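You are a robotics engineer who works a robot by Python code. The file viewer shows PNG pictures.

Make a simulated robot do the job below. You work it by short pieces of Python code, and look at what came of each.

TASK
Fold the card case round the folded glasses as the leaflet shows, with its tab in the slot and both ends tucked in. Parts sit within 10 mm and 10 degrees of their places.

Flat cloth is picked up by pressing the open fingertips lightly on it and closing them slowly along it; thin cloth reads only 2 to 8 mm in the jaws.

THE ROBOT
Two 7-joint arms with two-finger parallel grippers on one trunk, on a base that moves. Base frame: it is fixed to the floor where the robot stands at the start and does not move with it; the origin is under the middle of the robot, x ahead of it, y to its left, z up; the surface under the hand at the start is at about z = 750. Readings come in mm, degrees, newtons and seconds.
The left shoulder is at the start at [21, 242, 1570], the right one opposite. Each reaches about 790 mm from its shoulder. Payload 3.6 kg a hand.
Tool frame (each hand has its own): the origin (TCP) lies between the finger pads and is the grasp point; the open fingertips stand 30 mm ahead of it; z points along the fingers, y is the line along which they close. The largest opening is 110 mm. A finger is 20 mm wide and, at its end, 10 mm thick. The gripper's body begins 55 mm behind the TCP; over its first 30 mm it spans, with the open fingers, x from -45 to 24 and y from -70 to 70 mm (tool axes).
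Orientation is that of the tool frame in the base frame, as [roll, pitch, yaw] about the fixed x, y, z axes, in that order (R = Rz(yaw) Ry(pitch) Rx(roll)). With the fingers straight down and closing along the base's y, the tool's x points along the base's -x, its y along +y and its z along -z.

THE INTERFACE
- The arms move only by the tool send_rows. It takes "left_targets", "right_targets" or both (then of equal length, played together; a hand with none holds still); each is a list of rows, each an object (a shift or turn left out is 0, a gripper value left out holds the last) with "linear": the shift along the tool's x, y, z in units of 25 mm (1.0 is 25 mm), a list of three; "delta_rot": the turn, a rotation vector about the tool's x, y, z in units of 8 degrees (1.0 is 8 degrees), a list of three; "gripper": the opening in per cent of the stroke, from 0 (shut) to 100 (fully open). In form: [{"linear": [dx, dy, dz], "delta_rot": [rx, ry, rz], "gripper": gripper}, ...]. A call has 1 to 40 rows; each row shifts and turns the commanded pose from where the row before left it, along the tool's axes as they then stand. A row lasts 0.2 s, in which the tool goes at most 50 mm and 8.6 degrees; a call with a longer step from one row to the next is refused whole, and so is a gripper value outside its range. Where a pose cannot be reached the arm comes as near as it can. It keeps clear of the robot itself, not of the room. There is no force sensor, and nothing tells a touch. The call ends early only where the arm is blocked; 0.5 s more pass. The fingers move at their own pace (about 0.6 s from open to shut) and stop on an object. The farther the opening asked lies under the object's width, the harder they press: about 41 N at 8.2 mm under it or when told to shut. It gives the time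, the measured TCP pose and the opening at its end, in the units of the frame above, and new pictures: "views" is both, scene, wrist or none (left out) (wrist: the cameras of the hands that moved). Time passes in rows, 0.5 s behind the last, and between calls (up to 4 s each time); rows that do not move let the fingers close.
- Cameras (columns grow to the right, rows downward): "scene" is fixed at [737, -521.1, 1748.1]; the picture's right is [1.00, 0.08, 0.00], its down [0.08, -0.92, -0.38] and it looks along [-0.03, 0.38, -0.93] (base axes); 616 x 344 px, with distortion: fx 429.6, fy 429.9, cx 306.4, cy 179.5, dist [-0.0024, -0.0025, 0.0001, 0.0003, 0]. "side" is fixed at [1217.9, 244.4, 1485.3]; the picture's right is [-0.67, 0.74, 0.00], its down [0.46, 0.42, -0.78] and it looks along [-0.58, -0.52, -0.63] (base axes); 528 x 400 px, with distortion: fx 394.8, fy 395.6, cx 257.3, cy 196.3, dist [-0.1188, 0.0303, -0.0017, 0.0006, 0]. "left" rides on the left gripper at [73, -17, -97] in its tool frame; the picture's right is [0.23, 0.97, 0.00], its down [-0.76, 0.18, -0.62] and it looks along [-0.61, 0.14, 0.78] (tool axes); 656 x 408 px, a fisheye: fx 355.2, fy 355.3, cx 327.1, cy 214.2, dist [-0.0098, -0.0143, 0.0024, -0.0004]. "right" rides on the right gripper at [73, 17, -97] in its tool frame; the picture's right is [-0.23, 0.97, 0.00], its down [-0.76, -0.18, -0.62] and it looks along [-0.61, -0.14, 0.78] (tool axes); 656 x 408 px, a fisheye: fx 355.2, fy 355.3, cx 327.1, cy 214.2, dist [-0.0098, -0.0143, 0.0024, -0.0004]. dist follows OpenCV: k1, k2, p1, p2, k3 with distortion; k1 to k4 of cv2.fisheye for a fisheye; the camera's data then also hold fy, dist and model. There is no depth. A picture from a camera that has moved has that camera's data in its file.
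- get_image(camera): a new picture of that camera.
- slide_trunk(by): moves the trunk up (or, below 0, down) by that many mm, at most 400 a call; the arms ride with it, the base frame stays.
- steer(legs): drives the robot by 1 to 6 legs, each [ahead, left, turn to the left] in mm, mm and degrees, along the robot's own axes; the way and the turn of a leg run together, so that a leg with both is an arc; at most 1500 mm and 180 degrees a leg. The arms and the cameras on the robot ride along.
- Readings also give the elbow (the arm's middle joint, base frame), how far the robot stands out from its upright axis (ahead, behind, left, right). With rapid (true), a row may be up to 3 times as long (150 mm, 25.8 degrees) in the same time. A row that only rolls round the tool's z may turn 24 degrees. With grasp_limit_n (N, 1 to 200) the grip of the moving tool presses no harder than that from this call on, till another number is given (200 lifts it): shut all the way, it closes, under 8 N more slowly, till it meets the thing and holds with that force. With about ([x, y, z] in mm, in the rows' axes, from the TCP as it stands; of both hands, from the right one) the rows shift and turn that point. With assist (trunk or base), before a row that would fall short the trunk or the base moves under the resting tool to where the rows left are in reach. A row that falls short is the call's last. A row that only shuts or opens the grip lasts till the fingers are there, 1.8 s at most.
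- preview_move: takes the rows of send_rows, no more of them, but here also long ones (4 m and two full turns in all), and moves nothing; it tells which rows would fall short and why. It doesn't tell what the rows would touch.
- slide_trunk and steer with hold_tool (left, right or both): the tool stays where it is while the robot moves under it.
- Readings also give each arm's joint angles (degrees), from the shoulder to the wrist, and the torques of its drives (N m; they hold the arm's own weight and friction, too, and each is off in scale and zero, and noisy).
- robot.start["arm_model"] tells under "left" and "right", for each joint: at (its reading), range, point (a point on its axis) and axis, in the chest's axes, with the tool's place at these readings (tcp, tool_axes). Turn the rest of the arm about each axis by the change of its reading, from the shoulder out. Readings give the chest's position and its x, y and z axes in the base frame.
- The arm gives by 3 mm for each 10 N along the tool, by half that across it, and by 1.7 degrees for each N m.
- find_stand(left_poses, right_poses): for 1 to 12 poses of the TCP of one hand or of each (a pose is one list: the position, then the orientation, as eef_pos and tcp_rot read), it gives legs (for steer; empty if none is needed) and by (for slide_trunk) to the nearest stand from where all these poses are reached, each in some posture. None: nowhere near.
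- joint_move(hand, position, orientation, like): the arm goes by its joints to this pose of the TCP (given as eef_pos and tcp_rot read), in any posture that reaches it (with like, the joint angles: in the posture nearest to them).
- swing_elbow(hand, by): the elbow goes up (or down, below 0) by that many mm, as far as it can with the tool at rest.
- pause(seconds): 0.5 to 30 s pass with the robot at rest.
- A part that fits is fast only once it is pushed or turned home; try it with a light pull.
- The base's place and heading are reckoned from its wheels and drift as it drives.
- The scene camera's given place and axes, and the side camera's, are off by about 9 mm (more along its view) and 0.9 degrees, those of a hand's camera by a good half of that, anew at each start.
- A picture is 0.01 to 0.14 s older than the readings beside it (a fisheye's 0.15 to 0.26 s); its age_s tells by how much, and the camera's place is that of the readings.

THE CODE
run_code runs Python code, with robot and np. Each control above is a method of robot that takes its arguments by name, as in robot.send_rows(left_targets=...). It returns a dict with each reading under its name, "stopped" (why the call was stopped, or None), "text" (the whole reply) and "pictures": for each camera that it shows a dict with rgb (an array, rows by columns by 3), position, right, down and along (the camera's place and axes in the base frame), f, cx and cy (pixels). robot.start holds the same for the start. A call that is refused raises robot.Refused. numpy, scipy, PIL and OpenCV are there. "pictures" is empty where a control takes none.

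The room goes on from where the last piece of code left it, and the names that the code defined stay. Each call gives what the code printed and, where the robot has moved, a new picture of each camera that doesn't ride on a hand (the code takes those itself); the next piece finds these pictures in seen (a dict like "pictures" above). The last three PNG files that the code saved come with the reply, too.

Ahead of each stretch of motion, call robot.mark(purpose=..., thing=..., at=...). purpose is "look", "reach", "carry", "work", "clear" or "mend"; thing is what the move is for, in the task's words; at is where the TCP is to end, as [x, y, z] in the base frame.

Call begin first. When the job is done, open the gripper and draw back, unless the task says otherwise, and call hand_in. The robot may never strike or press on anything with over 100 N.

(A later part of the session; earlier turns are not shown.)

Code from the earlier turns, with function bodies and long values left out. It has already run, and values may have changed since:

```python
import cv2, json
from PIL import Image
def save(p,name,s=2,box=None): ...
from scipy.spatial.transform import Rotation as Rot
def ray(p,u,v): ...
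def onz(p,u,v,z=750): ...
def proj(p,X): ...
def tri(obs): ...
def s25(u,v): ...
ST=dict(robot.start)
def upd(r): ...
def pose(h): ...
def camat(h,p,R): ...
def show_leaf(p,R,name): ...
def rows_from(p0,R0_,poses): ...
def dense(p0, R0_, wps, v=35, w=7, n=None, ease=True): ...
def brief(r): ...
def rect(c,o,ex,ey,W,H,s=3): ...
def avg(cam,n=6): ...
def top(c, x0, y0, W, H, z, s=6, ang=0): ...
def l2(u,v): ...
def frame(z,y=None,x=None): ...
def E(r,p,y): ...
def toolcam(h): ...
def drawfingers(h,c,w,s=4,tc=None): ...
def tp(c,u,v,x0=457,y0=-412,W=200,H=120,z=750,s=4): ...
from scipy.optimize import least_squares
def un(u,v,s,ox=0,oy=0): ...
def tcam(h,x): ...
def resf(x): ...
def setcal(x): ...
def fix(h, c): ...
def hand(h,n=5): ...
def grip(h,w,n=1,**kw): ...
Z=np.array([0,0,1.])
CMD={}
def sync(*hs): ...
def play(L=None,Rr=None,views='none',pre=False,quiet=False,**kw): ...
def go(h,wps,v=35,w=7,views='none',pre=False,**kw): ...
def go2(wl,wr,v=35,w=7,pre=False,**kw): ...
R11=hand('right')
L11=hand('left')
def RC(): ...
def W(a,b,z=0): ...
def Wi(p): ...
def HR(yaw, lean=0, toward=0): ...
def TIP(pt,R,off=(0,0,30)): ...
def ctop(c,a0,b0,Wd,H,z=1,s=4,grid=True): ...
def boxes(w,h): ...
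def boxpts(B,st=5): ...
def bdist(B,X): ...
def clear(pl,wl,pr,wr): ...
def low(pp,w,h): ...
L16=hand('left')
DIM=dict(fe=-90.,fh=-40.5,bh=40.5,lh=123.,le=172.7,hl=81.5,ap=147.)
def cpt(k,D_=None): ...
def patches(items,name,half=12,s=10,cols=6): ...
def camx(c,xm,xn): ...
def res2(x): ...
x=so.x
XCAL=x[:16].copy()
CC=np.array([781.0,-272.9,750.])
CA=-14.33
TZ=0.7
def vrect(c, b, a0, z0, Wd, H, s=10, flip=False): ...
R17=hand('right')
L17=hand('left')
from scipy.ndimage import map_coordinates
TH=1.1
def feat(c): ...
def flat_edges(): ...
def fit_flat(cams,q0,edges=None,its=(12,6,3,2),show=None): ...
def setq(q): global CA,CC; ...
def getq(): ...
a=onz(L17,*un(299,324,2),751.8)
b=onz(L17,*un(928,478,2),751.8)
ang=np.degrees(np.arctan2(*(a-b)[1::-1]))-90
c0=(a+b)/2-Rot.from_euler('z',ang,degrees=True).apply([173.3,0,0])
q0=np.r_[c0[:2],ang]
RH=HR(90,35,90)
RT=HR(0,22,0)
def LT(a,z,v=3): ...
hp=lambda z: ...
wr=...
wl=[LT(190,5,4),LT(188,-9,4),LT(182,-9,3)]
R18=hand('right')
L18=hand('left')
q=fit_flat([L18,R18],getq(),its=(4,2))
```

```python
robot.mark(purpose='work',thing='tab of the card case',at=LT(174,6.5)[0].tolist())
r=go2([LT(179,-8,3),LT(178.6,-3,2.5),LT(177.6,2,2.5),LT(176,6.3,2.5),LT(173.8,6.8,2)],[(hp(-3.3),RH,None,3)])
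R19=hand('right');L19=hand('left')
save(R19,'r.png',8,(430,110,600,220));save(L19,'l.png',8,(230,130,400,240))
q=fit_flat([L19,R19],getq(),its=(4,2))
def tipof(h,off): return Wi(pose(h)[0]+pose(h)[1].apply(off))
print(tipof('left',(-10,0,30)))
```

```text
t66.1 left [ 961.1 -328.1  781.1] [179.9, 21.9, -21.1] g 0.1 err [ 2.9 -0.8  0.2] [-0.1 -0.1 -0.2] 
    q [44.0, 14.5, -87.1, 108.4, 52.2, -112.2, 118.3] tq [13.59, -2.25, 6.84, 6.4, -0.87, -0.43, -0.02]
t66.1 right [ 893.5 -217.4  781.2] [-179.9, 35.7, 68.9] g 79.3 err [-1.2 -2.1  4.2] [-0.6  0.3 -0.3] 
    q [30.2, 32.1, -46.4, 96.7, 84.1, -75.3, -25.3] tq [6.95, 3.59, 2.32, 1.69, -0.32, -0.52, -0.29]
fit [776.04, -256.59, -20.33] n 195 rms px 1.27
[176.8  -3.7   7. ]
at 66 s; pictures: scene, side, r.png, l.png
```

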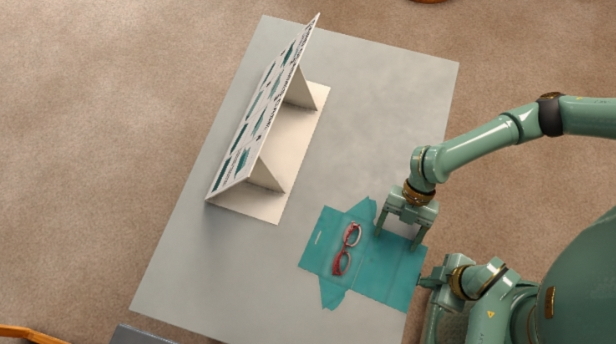

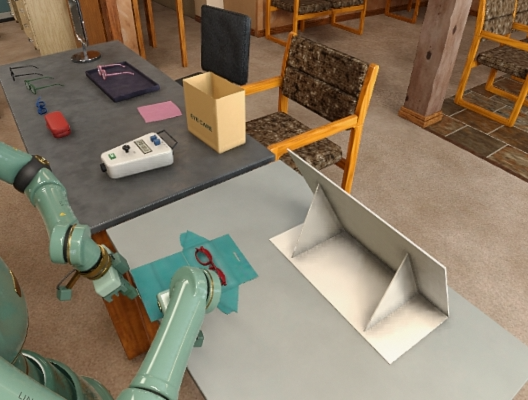

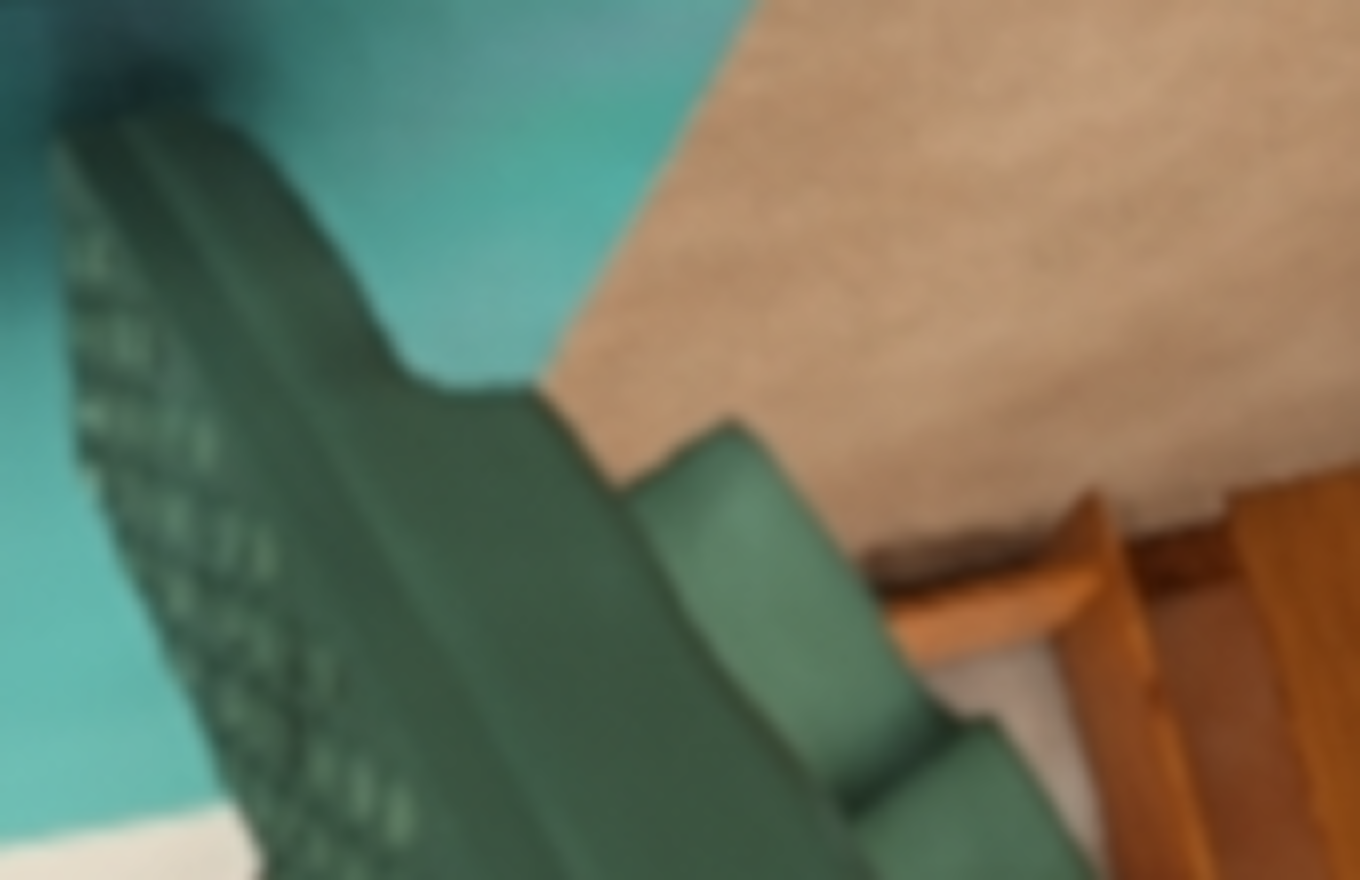

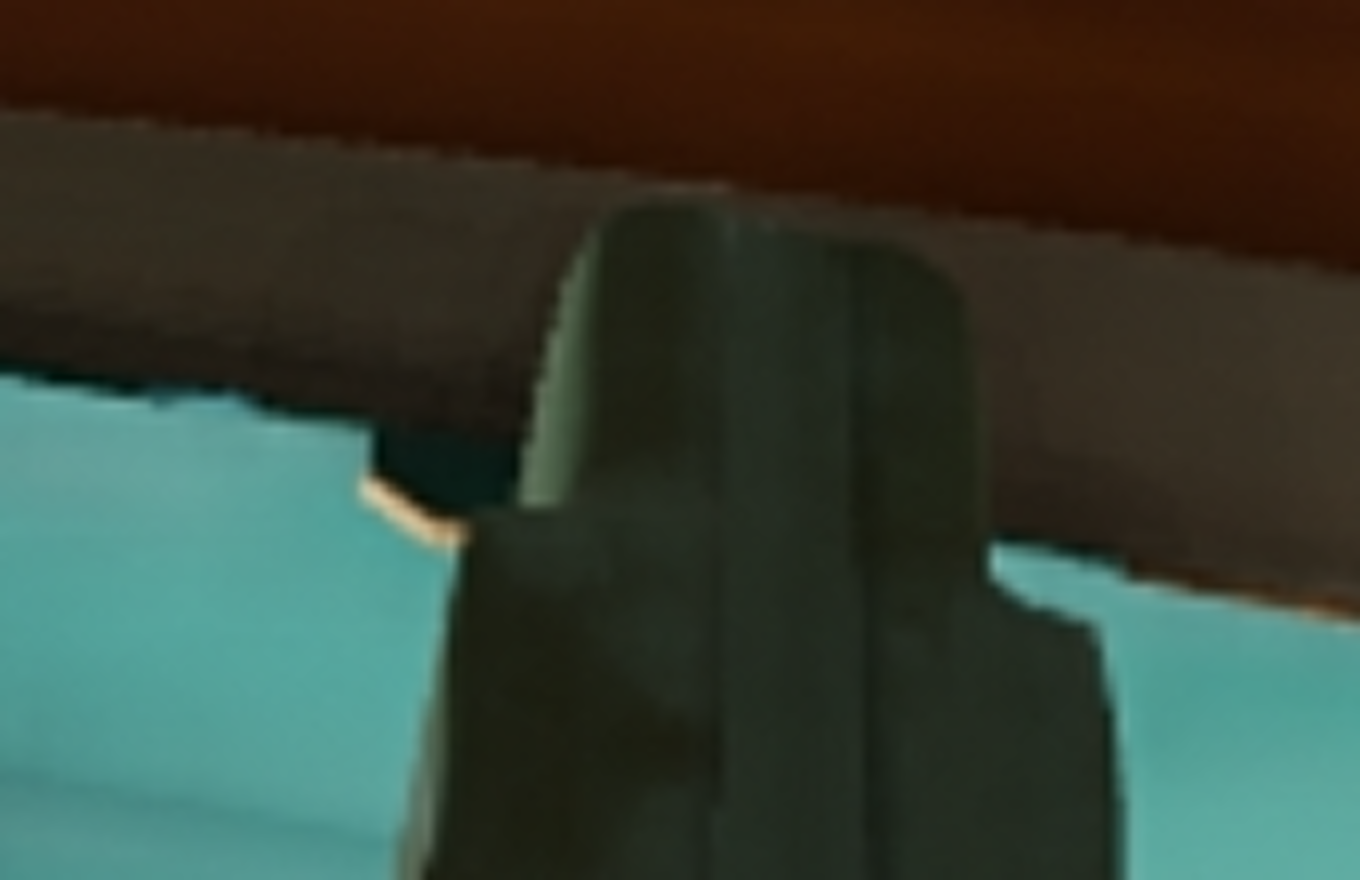

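```python
def onplane(c,uv,p0,n):
    o,d=ray(c,*uv);return o+d*((p0-o)@n)/(d@n)
ql=fit_flat([L19],getq(),its=(4,2));qr=fit_flat([R19],getq(),its=(4,2))
setq(ql)
Bv=RC().apply([0,1,0])
h0=onz(L19,*un(372,430,8,230*8,130*8),750.7);print('hinge corner',Wi(h0))
for uv,db in(((360,490),0),((366,478),0),((440,545),-3.5),((445,524),-3.5)):
    print(Wi(onplane(L19,un(*uv,8,230*8,130*8),h0+Bv*db,Bv)))
print(tipof('left',(-10,0,30)))
# tab outline from the flat pictures
qs=getq();setq([781.0,-272.9,-14.33])
Image.fromarray(np.hstack([ctop(fix('left',L16),175,0,40,50,1.8,16),ctop(fix('left',L11),177-2,0,40,50,1.8,16)])).save('a.png');setq(qs)
AM=robot.start['arm_model']
def fk(h,q=None):
    m=AM[h];q=ST[h+'_joint angles'] if q is None else q
    Rc=np.array(ST['chest axes']).T;pc=np.array(ST['chest position'])
    R=np.eye(3);t=np.zeros(3);pts=[];axs=[]
    for i in range(7):
        p=R@np.array(m['point'][i])+t;a=R@np.array(m['axis'][i]);pts.append(Rc@p+pc);axs.append(Rc@a)
        Q=Rot.from_rotvec(a/np.linalg.norm(a)*(q[i]-m['at'][i]),degrees=True).as_matrix();R=Q@R;t=Q@(t-p)+p
    return Rc@(R@np.array(m['tcp'])+t)+pc,np.array(pts),np.array(axs)
def force(h,dtq,off=(0,0,30)):
    tcp,pts,axs=fk(h);X=tcp+pose(h)[1].apply(off);J=np.cross(axs,X-pts)/1000;w=1/np.array([1,.8,.7,.5,.12,.12,.1])
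    return RC().inv().apply(-np.linalg.lstsq(J*w[:,None],np.array(dtq)*w,rcond=None)[0])
print(fk('left')[0],pose('left')[0],fk('right')[0],pose('right')[0])
print(force('left',np.array([13.59,-2.25,6.84,6.4,-0.87,-0.43,-0.02])-[11.41,-3.11,5.79,6.39,-0.42,-0.21,-0.02]))
print(force('right',np.array([6.95,3.59,2.32,1.69,-0.32,-0.52,-0.29])-[10.3,3.,4.4,4.59,0.32,0.34,-0.14]))
```

```text
fit [774.54, -255.8, -20.32] n 84 rms px 1.0
fit [776.12, -256.75, -20.4] n 112 rms px 0.84
hinge corner [170.9  16.1   0.7]
[171.2  16.1   5. ]
[164.6  16.1  -0.1]
[487.2  12.6 204. ]
[468.2  12.6 193.8]
[179.6  -2.8   7. ]
[ 959.7 -328.6  781.2] [ 961.1 -328.1  781.1] [ 893.1 -215.2  781.3] [ 893.5 -217.4  781.2]
[ 1.8  0.4 -1.2]
[-0.1  0.8  9.4]
at 66 s; pictures: a.png
```

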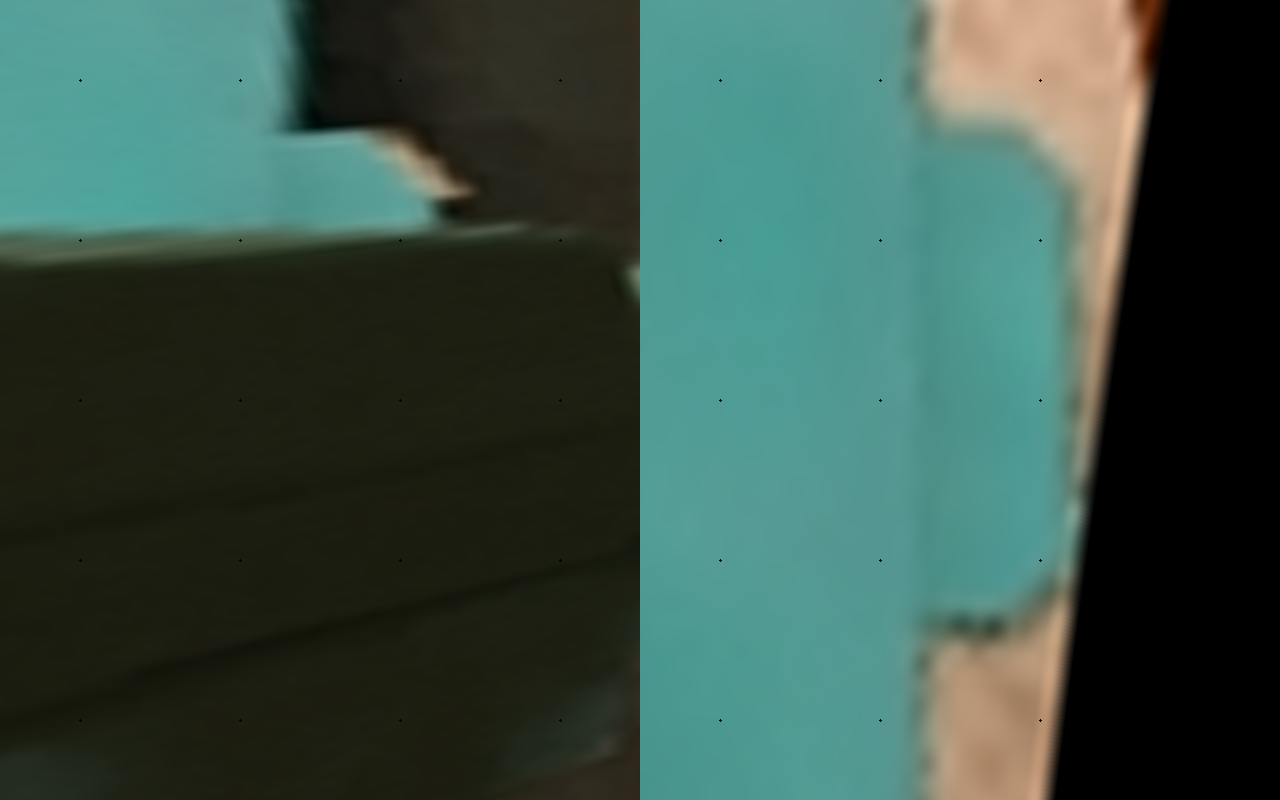

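```python
def overlay(c,box,s,lines,dots=()):
    im=cv2.resize(c['rgb'][box[1]:box[3],box[0]:box[2]],None,fx=s,fy=s,interpolation=cv2.INTER_CUBIC)
    for X,col in lines:
        X=np.array(X,float);Y=np.vstack([np.linspace(X[i],X[i+1],8) for i in range(len(X)-1)])
        q=(proj(c,Y)-box[:2]+.5)*s-.5;cv2.polylines(im,[(q*16).round().astype(np.int32)],False,col,1,cv2.LINE_AA,4)
    for X,lab in dots:
        q=((proj(c,X)[0]-box[:2]+.5)*s-.5).round().astype(int);cv2.circle(im,tuple(q.tolist()),2,(255,0,255),-1);cv2.putText(im,lab,(int(q[0])+4,int(q[1])+4),0,.45,(255,255,0),1)
    return im
def tabviz(c,box,s=16):
    hz=TZ+TH/2;le=DIM['le']
    lines=[([W(le,40,TZ+TH),W(le,15.3,TZ+TH),W(le,15.3,TZ),W(le,-40,TZ)],(255,0,0))]
    dots=[(W(le+9.7*np.cos(np.radians(t)),11.3,hz+9.7*np.sin(np.radians(t))),str(t)) for t in range(30,140,15)]
    return overlay(c,np.array(box),s,lines,dots)
Image.fromarray(tabviz(L19,(250,165,320,220),18)).save('a.png')
```

```text
at 66 s; pictures: a.png
```

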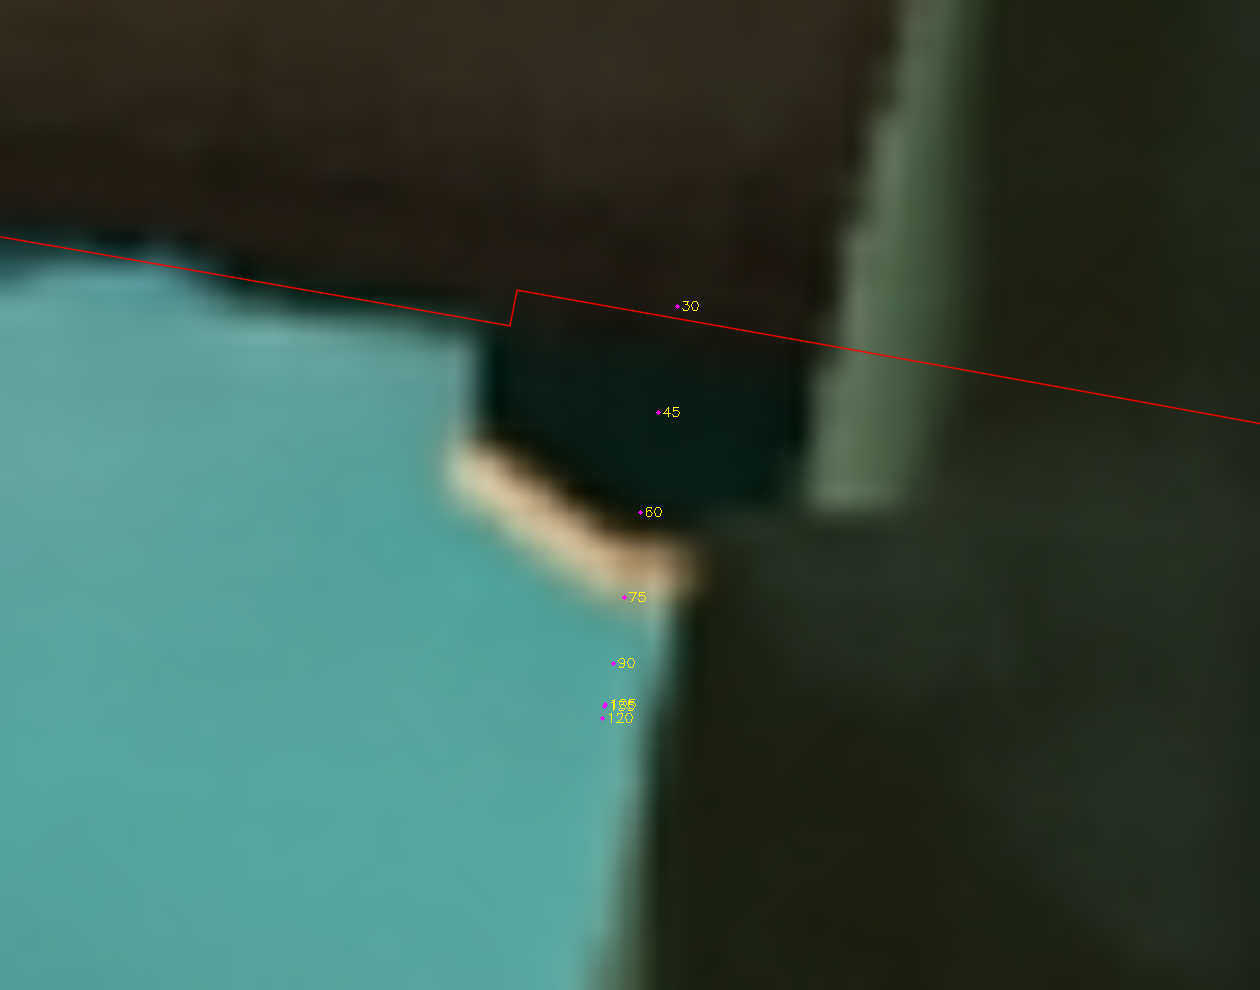

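```python
def rel(h,da=0,db=0,dz=0,v=3,g=None): return (CMD[h][0]+RC().apply([da,db,dz]),CMD[h][1],g,v)
r=go('left',[rel('left',-4,0,-.3,2)])
L20=hand('left');q=fit_flat([L20],getq(),its=(4,2));setq(q);print(tipof('left',(-10,0,30)))
a=tabviz(L20,(250,160,320,225),11)
r=go('left',[rel('left',7,-6,3,4)])
L21=hand('left');R21=hand('right');q=fit_flat([L21],getq(),its=(4,2));setq(q);print(tipof('left',(-10,0,30)))
Image.fromarray(np.hstack([a,tabviz(L21,(230,145,300,210),11)])).save('a.png')
save(R21,'r.png',8,(430,110,600,220))
```

```text
t67.1 left [ 957.2 -327.7  781.4] [179.9, 21.9, -21.1] g 0.1 err [ 2.7 -1.8  0.8] [-0.1 -0.1 -0.2] 
    q [44.3, 14.2, -86.8, 107.9, 52.4, -112.0, 117.9] tq [13.03, -2.22, 6.06, 5.72, -0.98, -0.2, -0.08]
fit [779.5, -252.92, -21.65] n 94 rms px 1.35
[172.3  -4.2   7.3]
t68.3 left [ 960.3 -334.2  785.3] [179.9, 22.0, -21.3] g 0.1 err [ 1.5 -0.1  1.7] [-0.1  0.  -0.4] 
    q [43.8, 15.5, -86.7, 110.0, 52.5, -113.1, 118.6] tq [11.65, -2.3, 5.79, 6.14, -0.49, -0.18, -0.02]
fit [777.38, -254.61, -21.43] n 97 rms px 0.83
[178.8  -7.3  11.2]
at 68 s; pictures: scene, side, a.png, r.png
```

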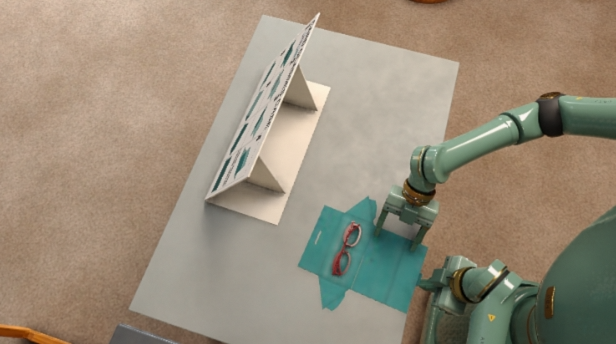

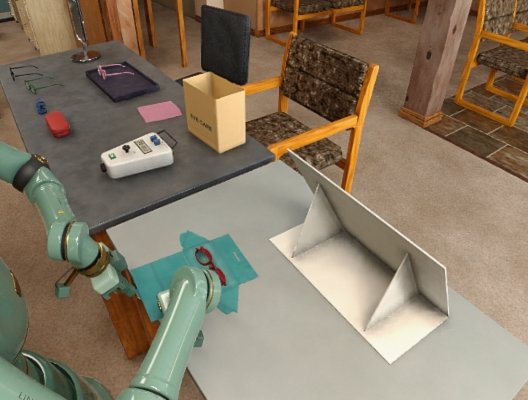

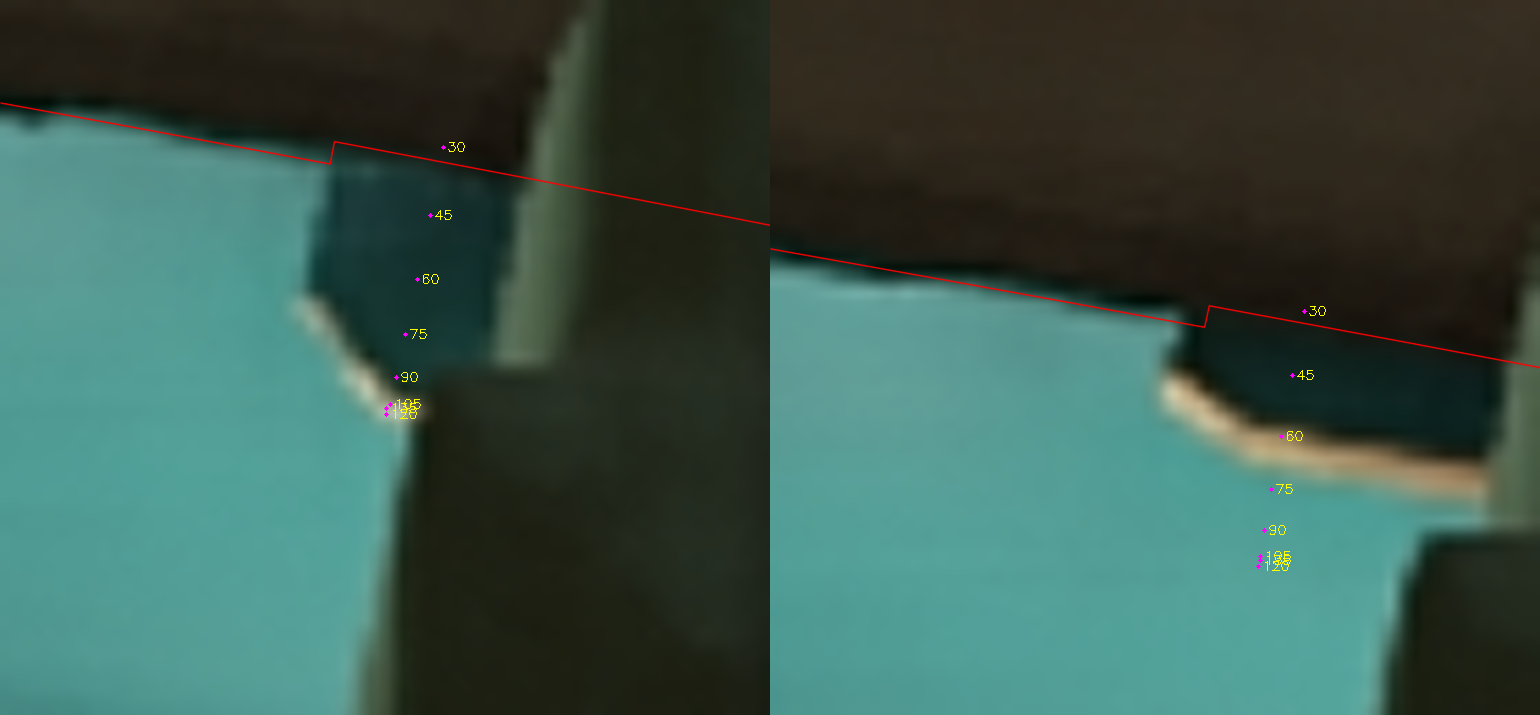

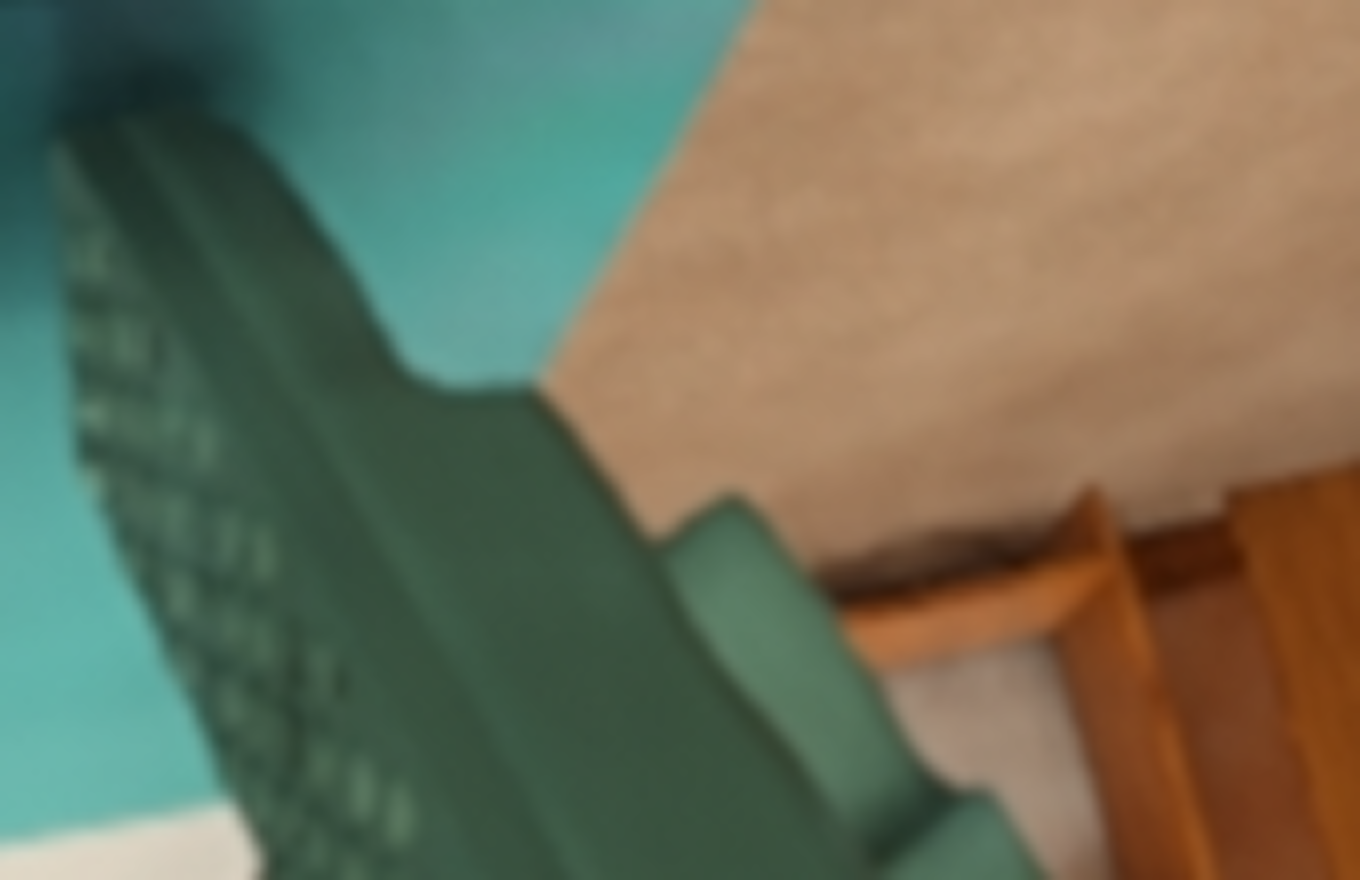

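```python
r=go('left',[rel('left',-2,2,-4,4),rel('left',-9.4,2,-4.2,3)])
L22=hand('left');print(tipof('left',(-10,0,30)))
a=tabviz(L22,(240,160,310,225),11)
r=go('left',[rel('left',7,-2,5,4)])
L23=hand('left');q=fit_flat([L23],getq(),its=(4,2));setq(q);print(tipof('left',(-10,0,30)))
Image.fromarray(np.hstack([a,tabviz(L23,(230,145,300,210),11)])).save('a.png')
```

```text
t69.9 left [ 952.2 -329.8  779.9] [-179.9, 22.1, -21.1] g 0.1 err [ 1.5 -1.   0.5] [ 0.1  0.1 -0.2] 
    q [44.3, 15.0, -86.4, 107.9, 52.0, -111.0, 117.0] tq [12.69, -2.56, 6.14, 6.01, -0.35, -0.24, -0.07]
[169.7  -6.2   5.9]
t71.1 left [ 956.3 -334.5  784.7] [-180.0, 22.0, -21.0] g 0.1 err [-0.2 -1.3  0.3] [ 0.  -0.  -0.1] 
    q [44.5, 15.5, -87.0, 109.7, 52.9, -112.5, 118.6] tq [11.95, -2.19, 5.77, 6.22, -0.57, -0.21, -0.02]
fit [780.2, -253.4, -21.59] n 88 rms px 1.05
[173.1 -10.8  10.6]
at 71 s; pictures: scene, side, a.png
```

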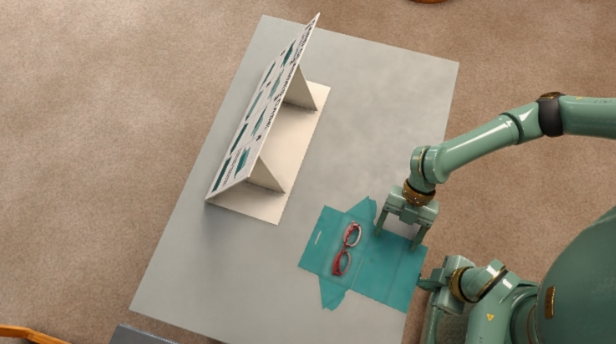

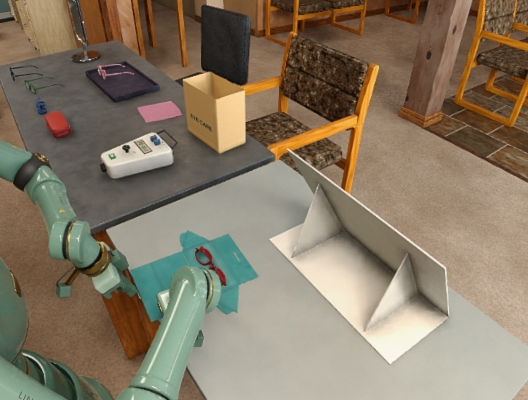

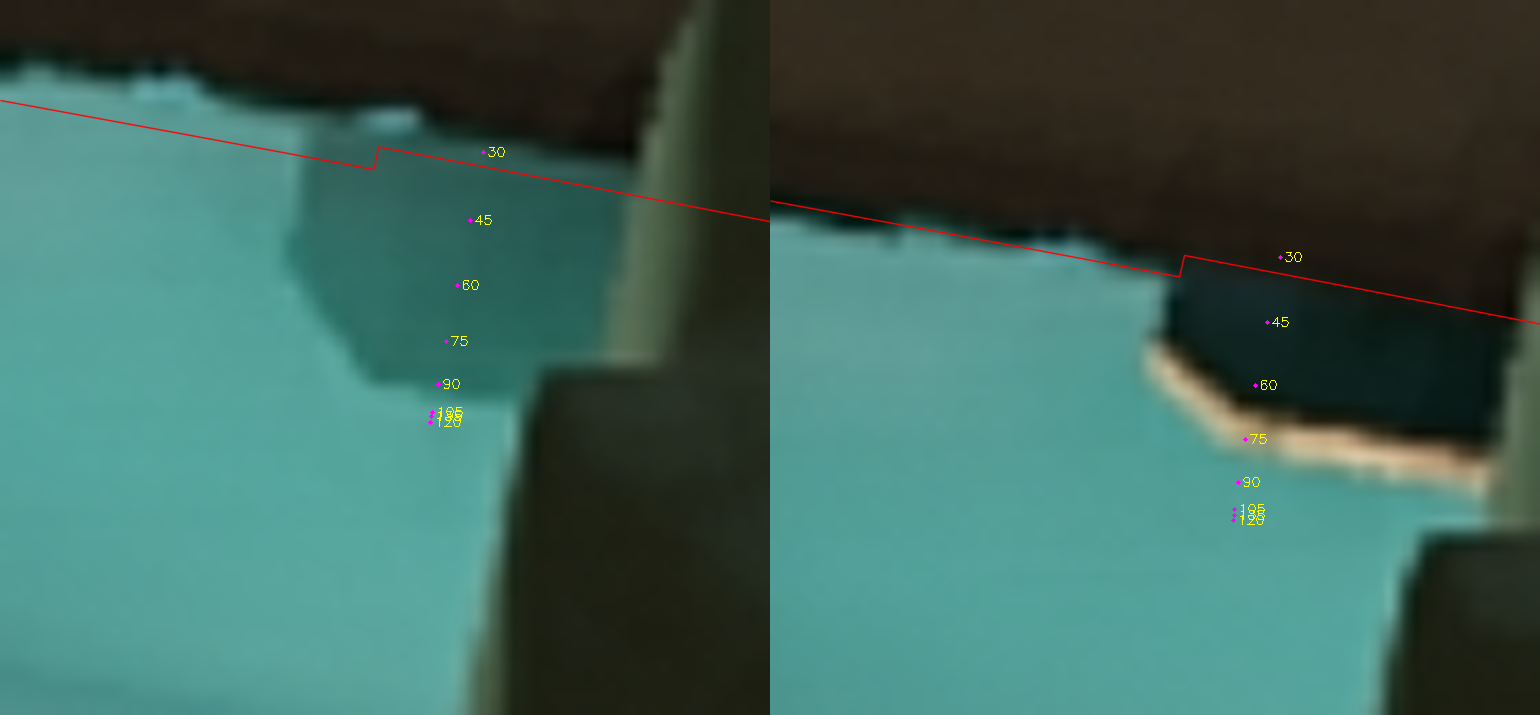

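```python
r=go('left',[rel('left',4,-2,12,6)])
L24=hand('left');R24=hand('right');q=fit_flat([L24],getq(),its=(4,2));setq(q);print(tipof('left',(-10,0,30)))
u0=proj(L24,W(173,8,5))[0].astype(int)
Image.fromarray(tabviz(L24,(u0[0]-50,u0[1]-35,u0[0]+60,u0[1]+35),12)).save('a.png')
save(R24,'r.png',8,(430,110,600,220))
```

```text
t72.3 left [ 961.9 -337.3  796.9] [-179.9, 21.9, -21.0] g 0.1 err [ 2.4 -0.7  0.5] [ 0.1 -0.1 -0.1] 
    q [44.3, 15.8, -85.9, 112.4, 55.2, -116.3, 120.3] tq [11.83, -2.89, 5.96, 5.85, -0.44, -0.26, -0.01]
fit [774.6, -253.21, -21.34] n 107 rms px 1.35
[184.6 -10.2  22.8]
at 72 s; pictures: scene, side, a.png, r.png
```

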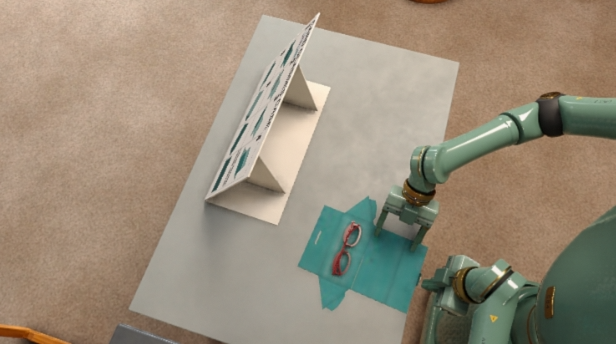

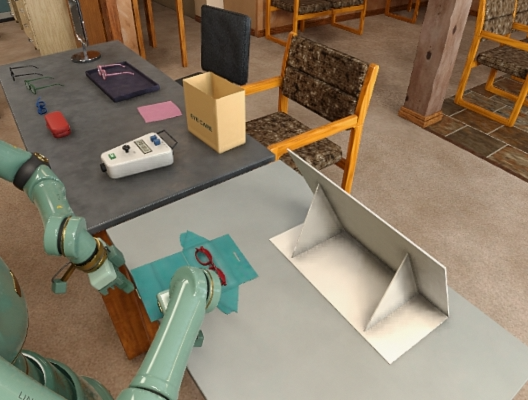

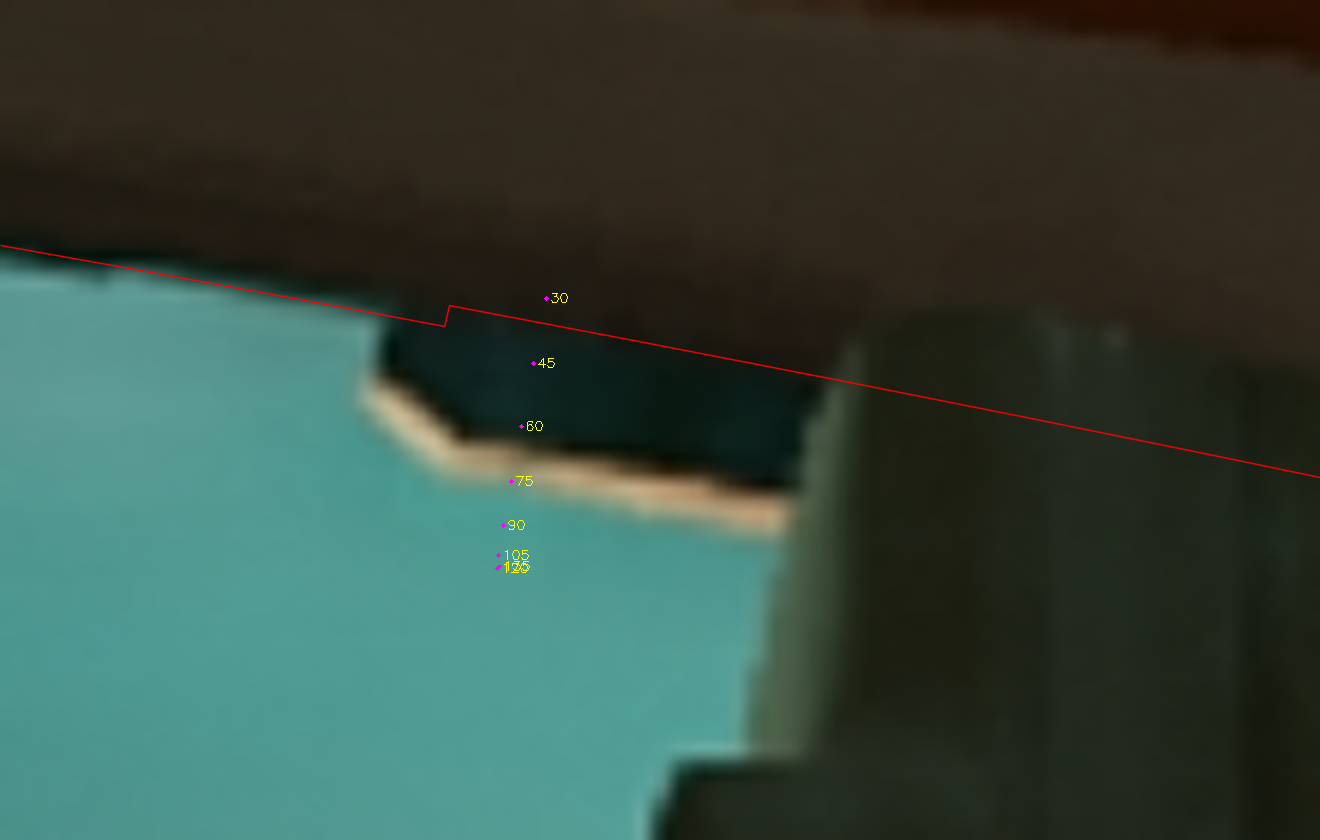

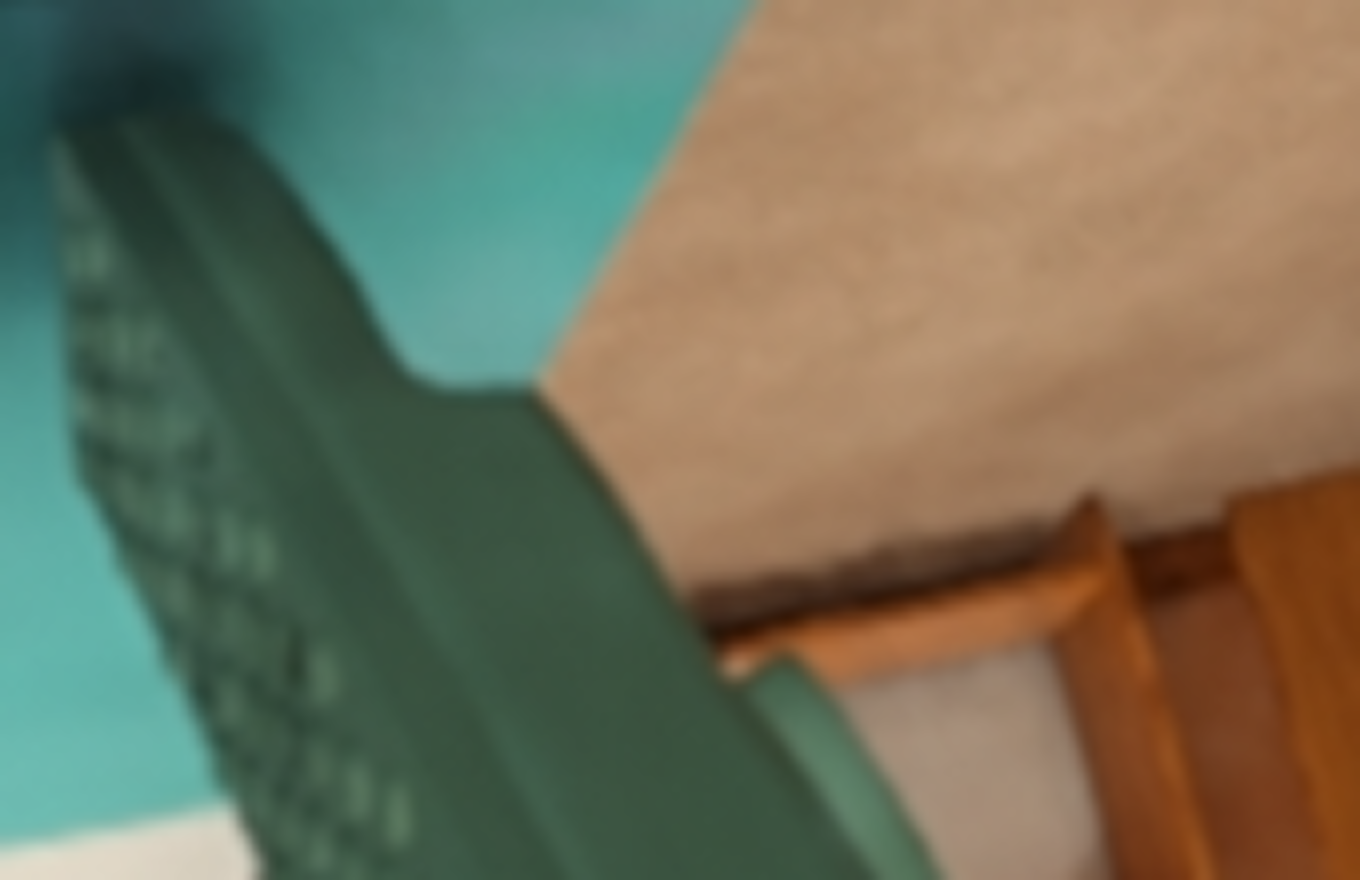

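```python
OFF={'left':np.array([1.1,-.4,.5]),'right':np.array([-.5,.3,-.3])}
def hand(h,n=5,free=False):
    c=fix(h,avg(h,n));p,R=c['tp'];p2,R2=pose(h)
    ps=[p,p2]+([CMD[h][0]+OFF[h]]*2 if free else []);Rs=[R,R2]+([CMD[h][1]] if free else [])
    c['raw']=c['tp'];c['tp']=(np.mean(ps,0),Rot.concatenate(Rs).mean());return fix(h,c)
setq([777.2,-255.0,-21.0])
r=go('left',[rel('left',-3,3,-15,7),rel('left',-10.5,4,-16.8,3),rel('left',-13.7,4,-18.3,2)])
r=upd(robot.pause(seconds=0.5))
L25=hand('left');print(tipof('left',(-10,0,30)),L25['raw'][0],L25['tp'][0])
u0=proj(L25,W(173,8,5))[0].astype(int);a=tabviz(L25,(u0[0]-40,u0[1]-35,u0[0]+30,u0[1]+35),11)
r=go('left',[rel('left',3,0,4,4),rel('left',10,-4,20,8)])
L26=hand('left',free=True);q=fit_flat([L26],getq(),its=(4,2));q0=getq();setq(q);print(tipof('left',(-10,0,30)),L26['raw'][0],L26['tp'][0])
u0=proj(L26,W(173,8,5))[0].astype(int)
Image.fromarray(np.hstack([a,tabviz(L26,(u0[0]-35,u0[1]-35,u0[0]+35,u0[1]+35),11)])).save('a.png');setq(q0)
```

```text
t74.0 left [ 949.6 -327.6  779.8] [180.0, 21.9, -21.0] g 0.1 err [1.4 0.3 1.7] [-0.  -0.1 -0.1] 
    q [44.6, 14.9, -86.5, 107.1, 52.0, -110.2, 116.4] tq [13.6, -2.2, 6.52, 5.98, -0.65, -0.22, -0.08]
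[166.2  -6.1   6.1] [ 949.9 -328.3  780.9] [ 949.6 -328.   780.5]
t75.9 left [ 958.9 -337.   801.3] [179.9, 22.1, -21.0] g 0.1 err [ 2.8 -1.8  3.2] [-0.1  0.1 -0.1] 
    q [44.8, 16.0, -85.8, 112.6, 55.8, -116.4, 120.3] tq [11.77, -2.69, 5.98, 5.62, -0.42, -0.23, -0.02]
fit [776.74, -256.04, -21.08] n 120 rms px 1.11
[178.5 -10.1  27.3] [ 958.2 -336.6  801.4] [ 957.9 -336.2  800. ]
at 76 s; pictures: scene, side, a.png
```

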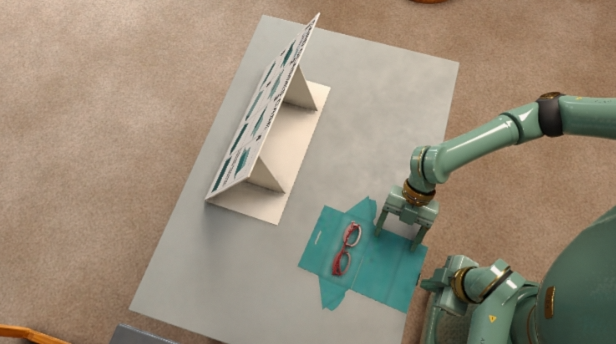

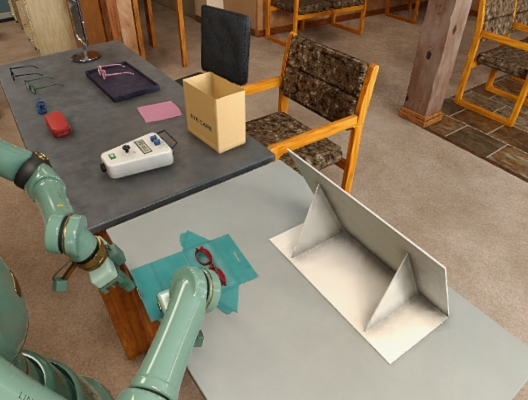

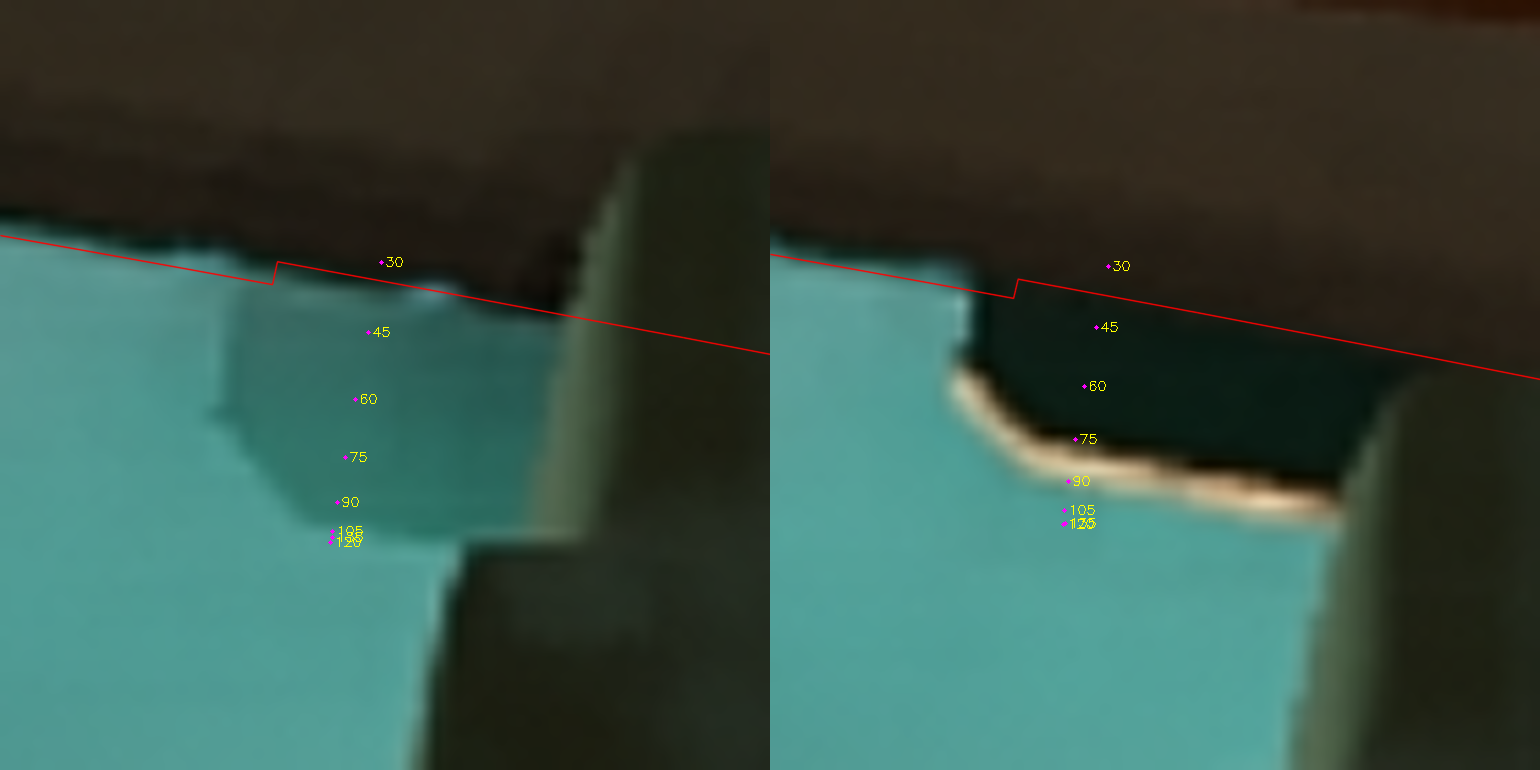

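```python
qs=getq()
setq([778.87,-272.81,-14.28]);a=ctop(fix('left',L11),5,-115,100,90,1.8,8);b=ctop(fix('left',L11),5,115,100,90,1.8,8)
c_=ctop(fix('right',R11),5,-115,100,90,1.8,8)
setq(fit_flat([R18],qs,its=(4,2)));d_=ctop(R18,5,115,100,90,1.8,8);setq(qs)
Image.fromarray(np.vstack([np.hstack([b,d_]),np.hstack([a,c_])])).save('a.png')
print(Wi(ST['chest position']),[Wi(fk(h)[1][1]) for h in('left','right')],Wi(np.r_[ST['robot x, y, heading'][:2],750]))
```

```text
fit [777.28, -258.5, -20.1] n 132 rms px 1.21
[487.7  27.1 456.2] [array([ 498.1, -215.5,  453.9]), array([438.7, 264.2, 453.9])] [535.1  32.3   0. ]
at 76 s; pictures: a.png
```

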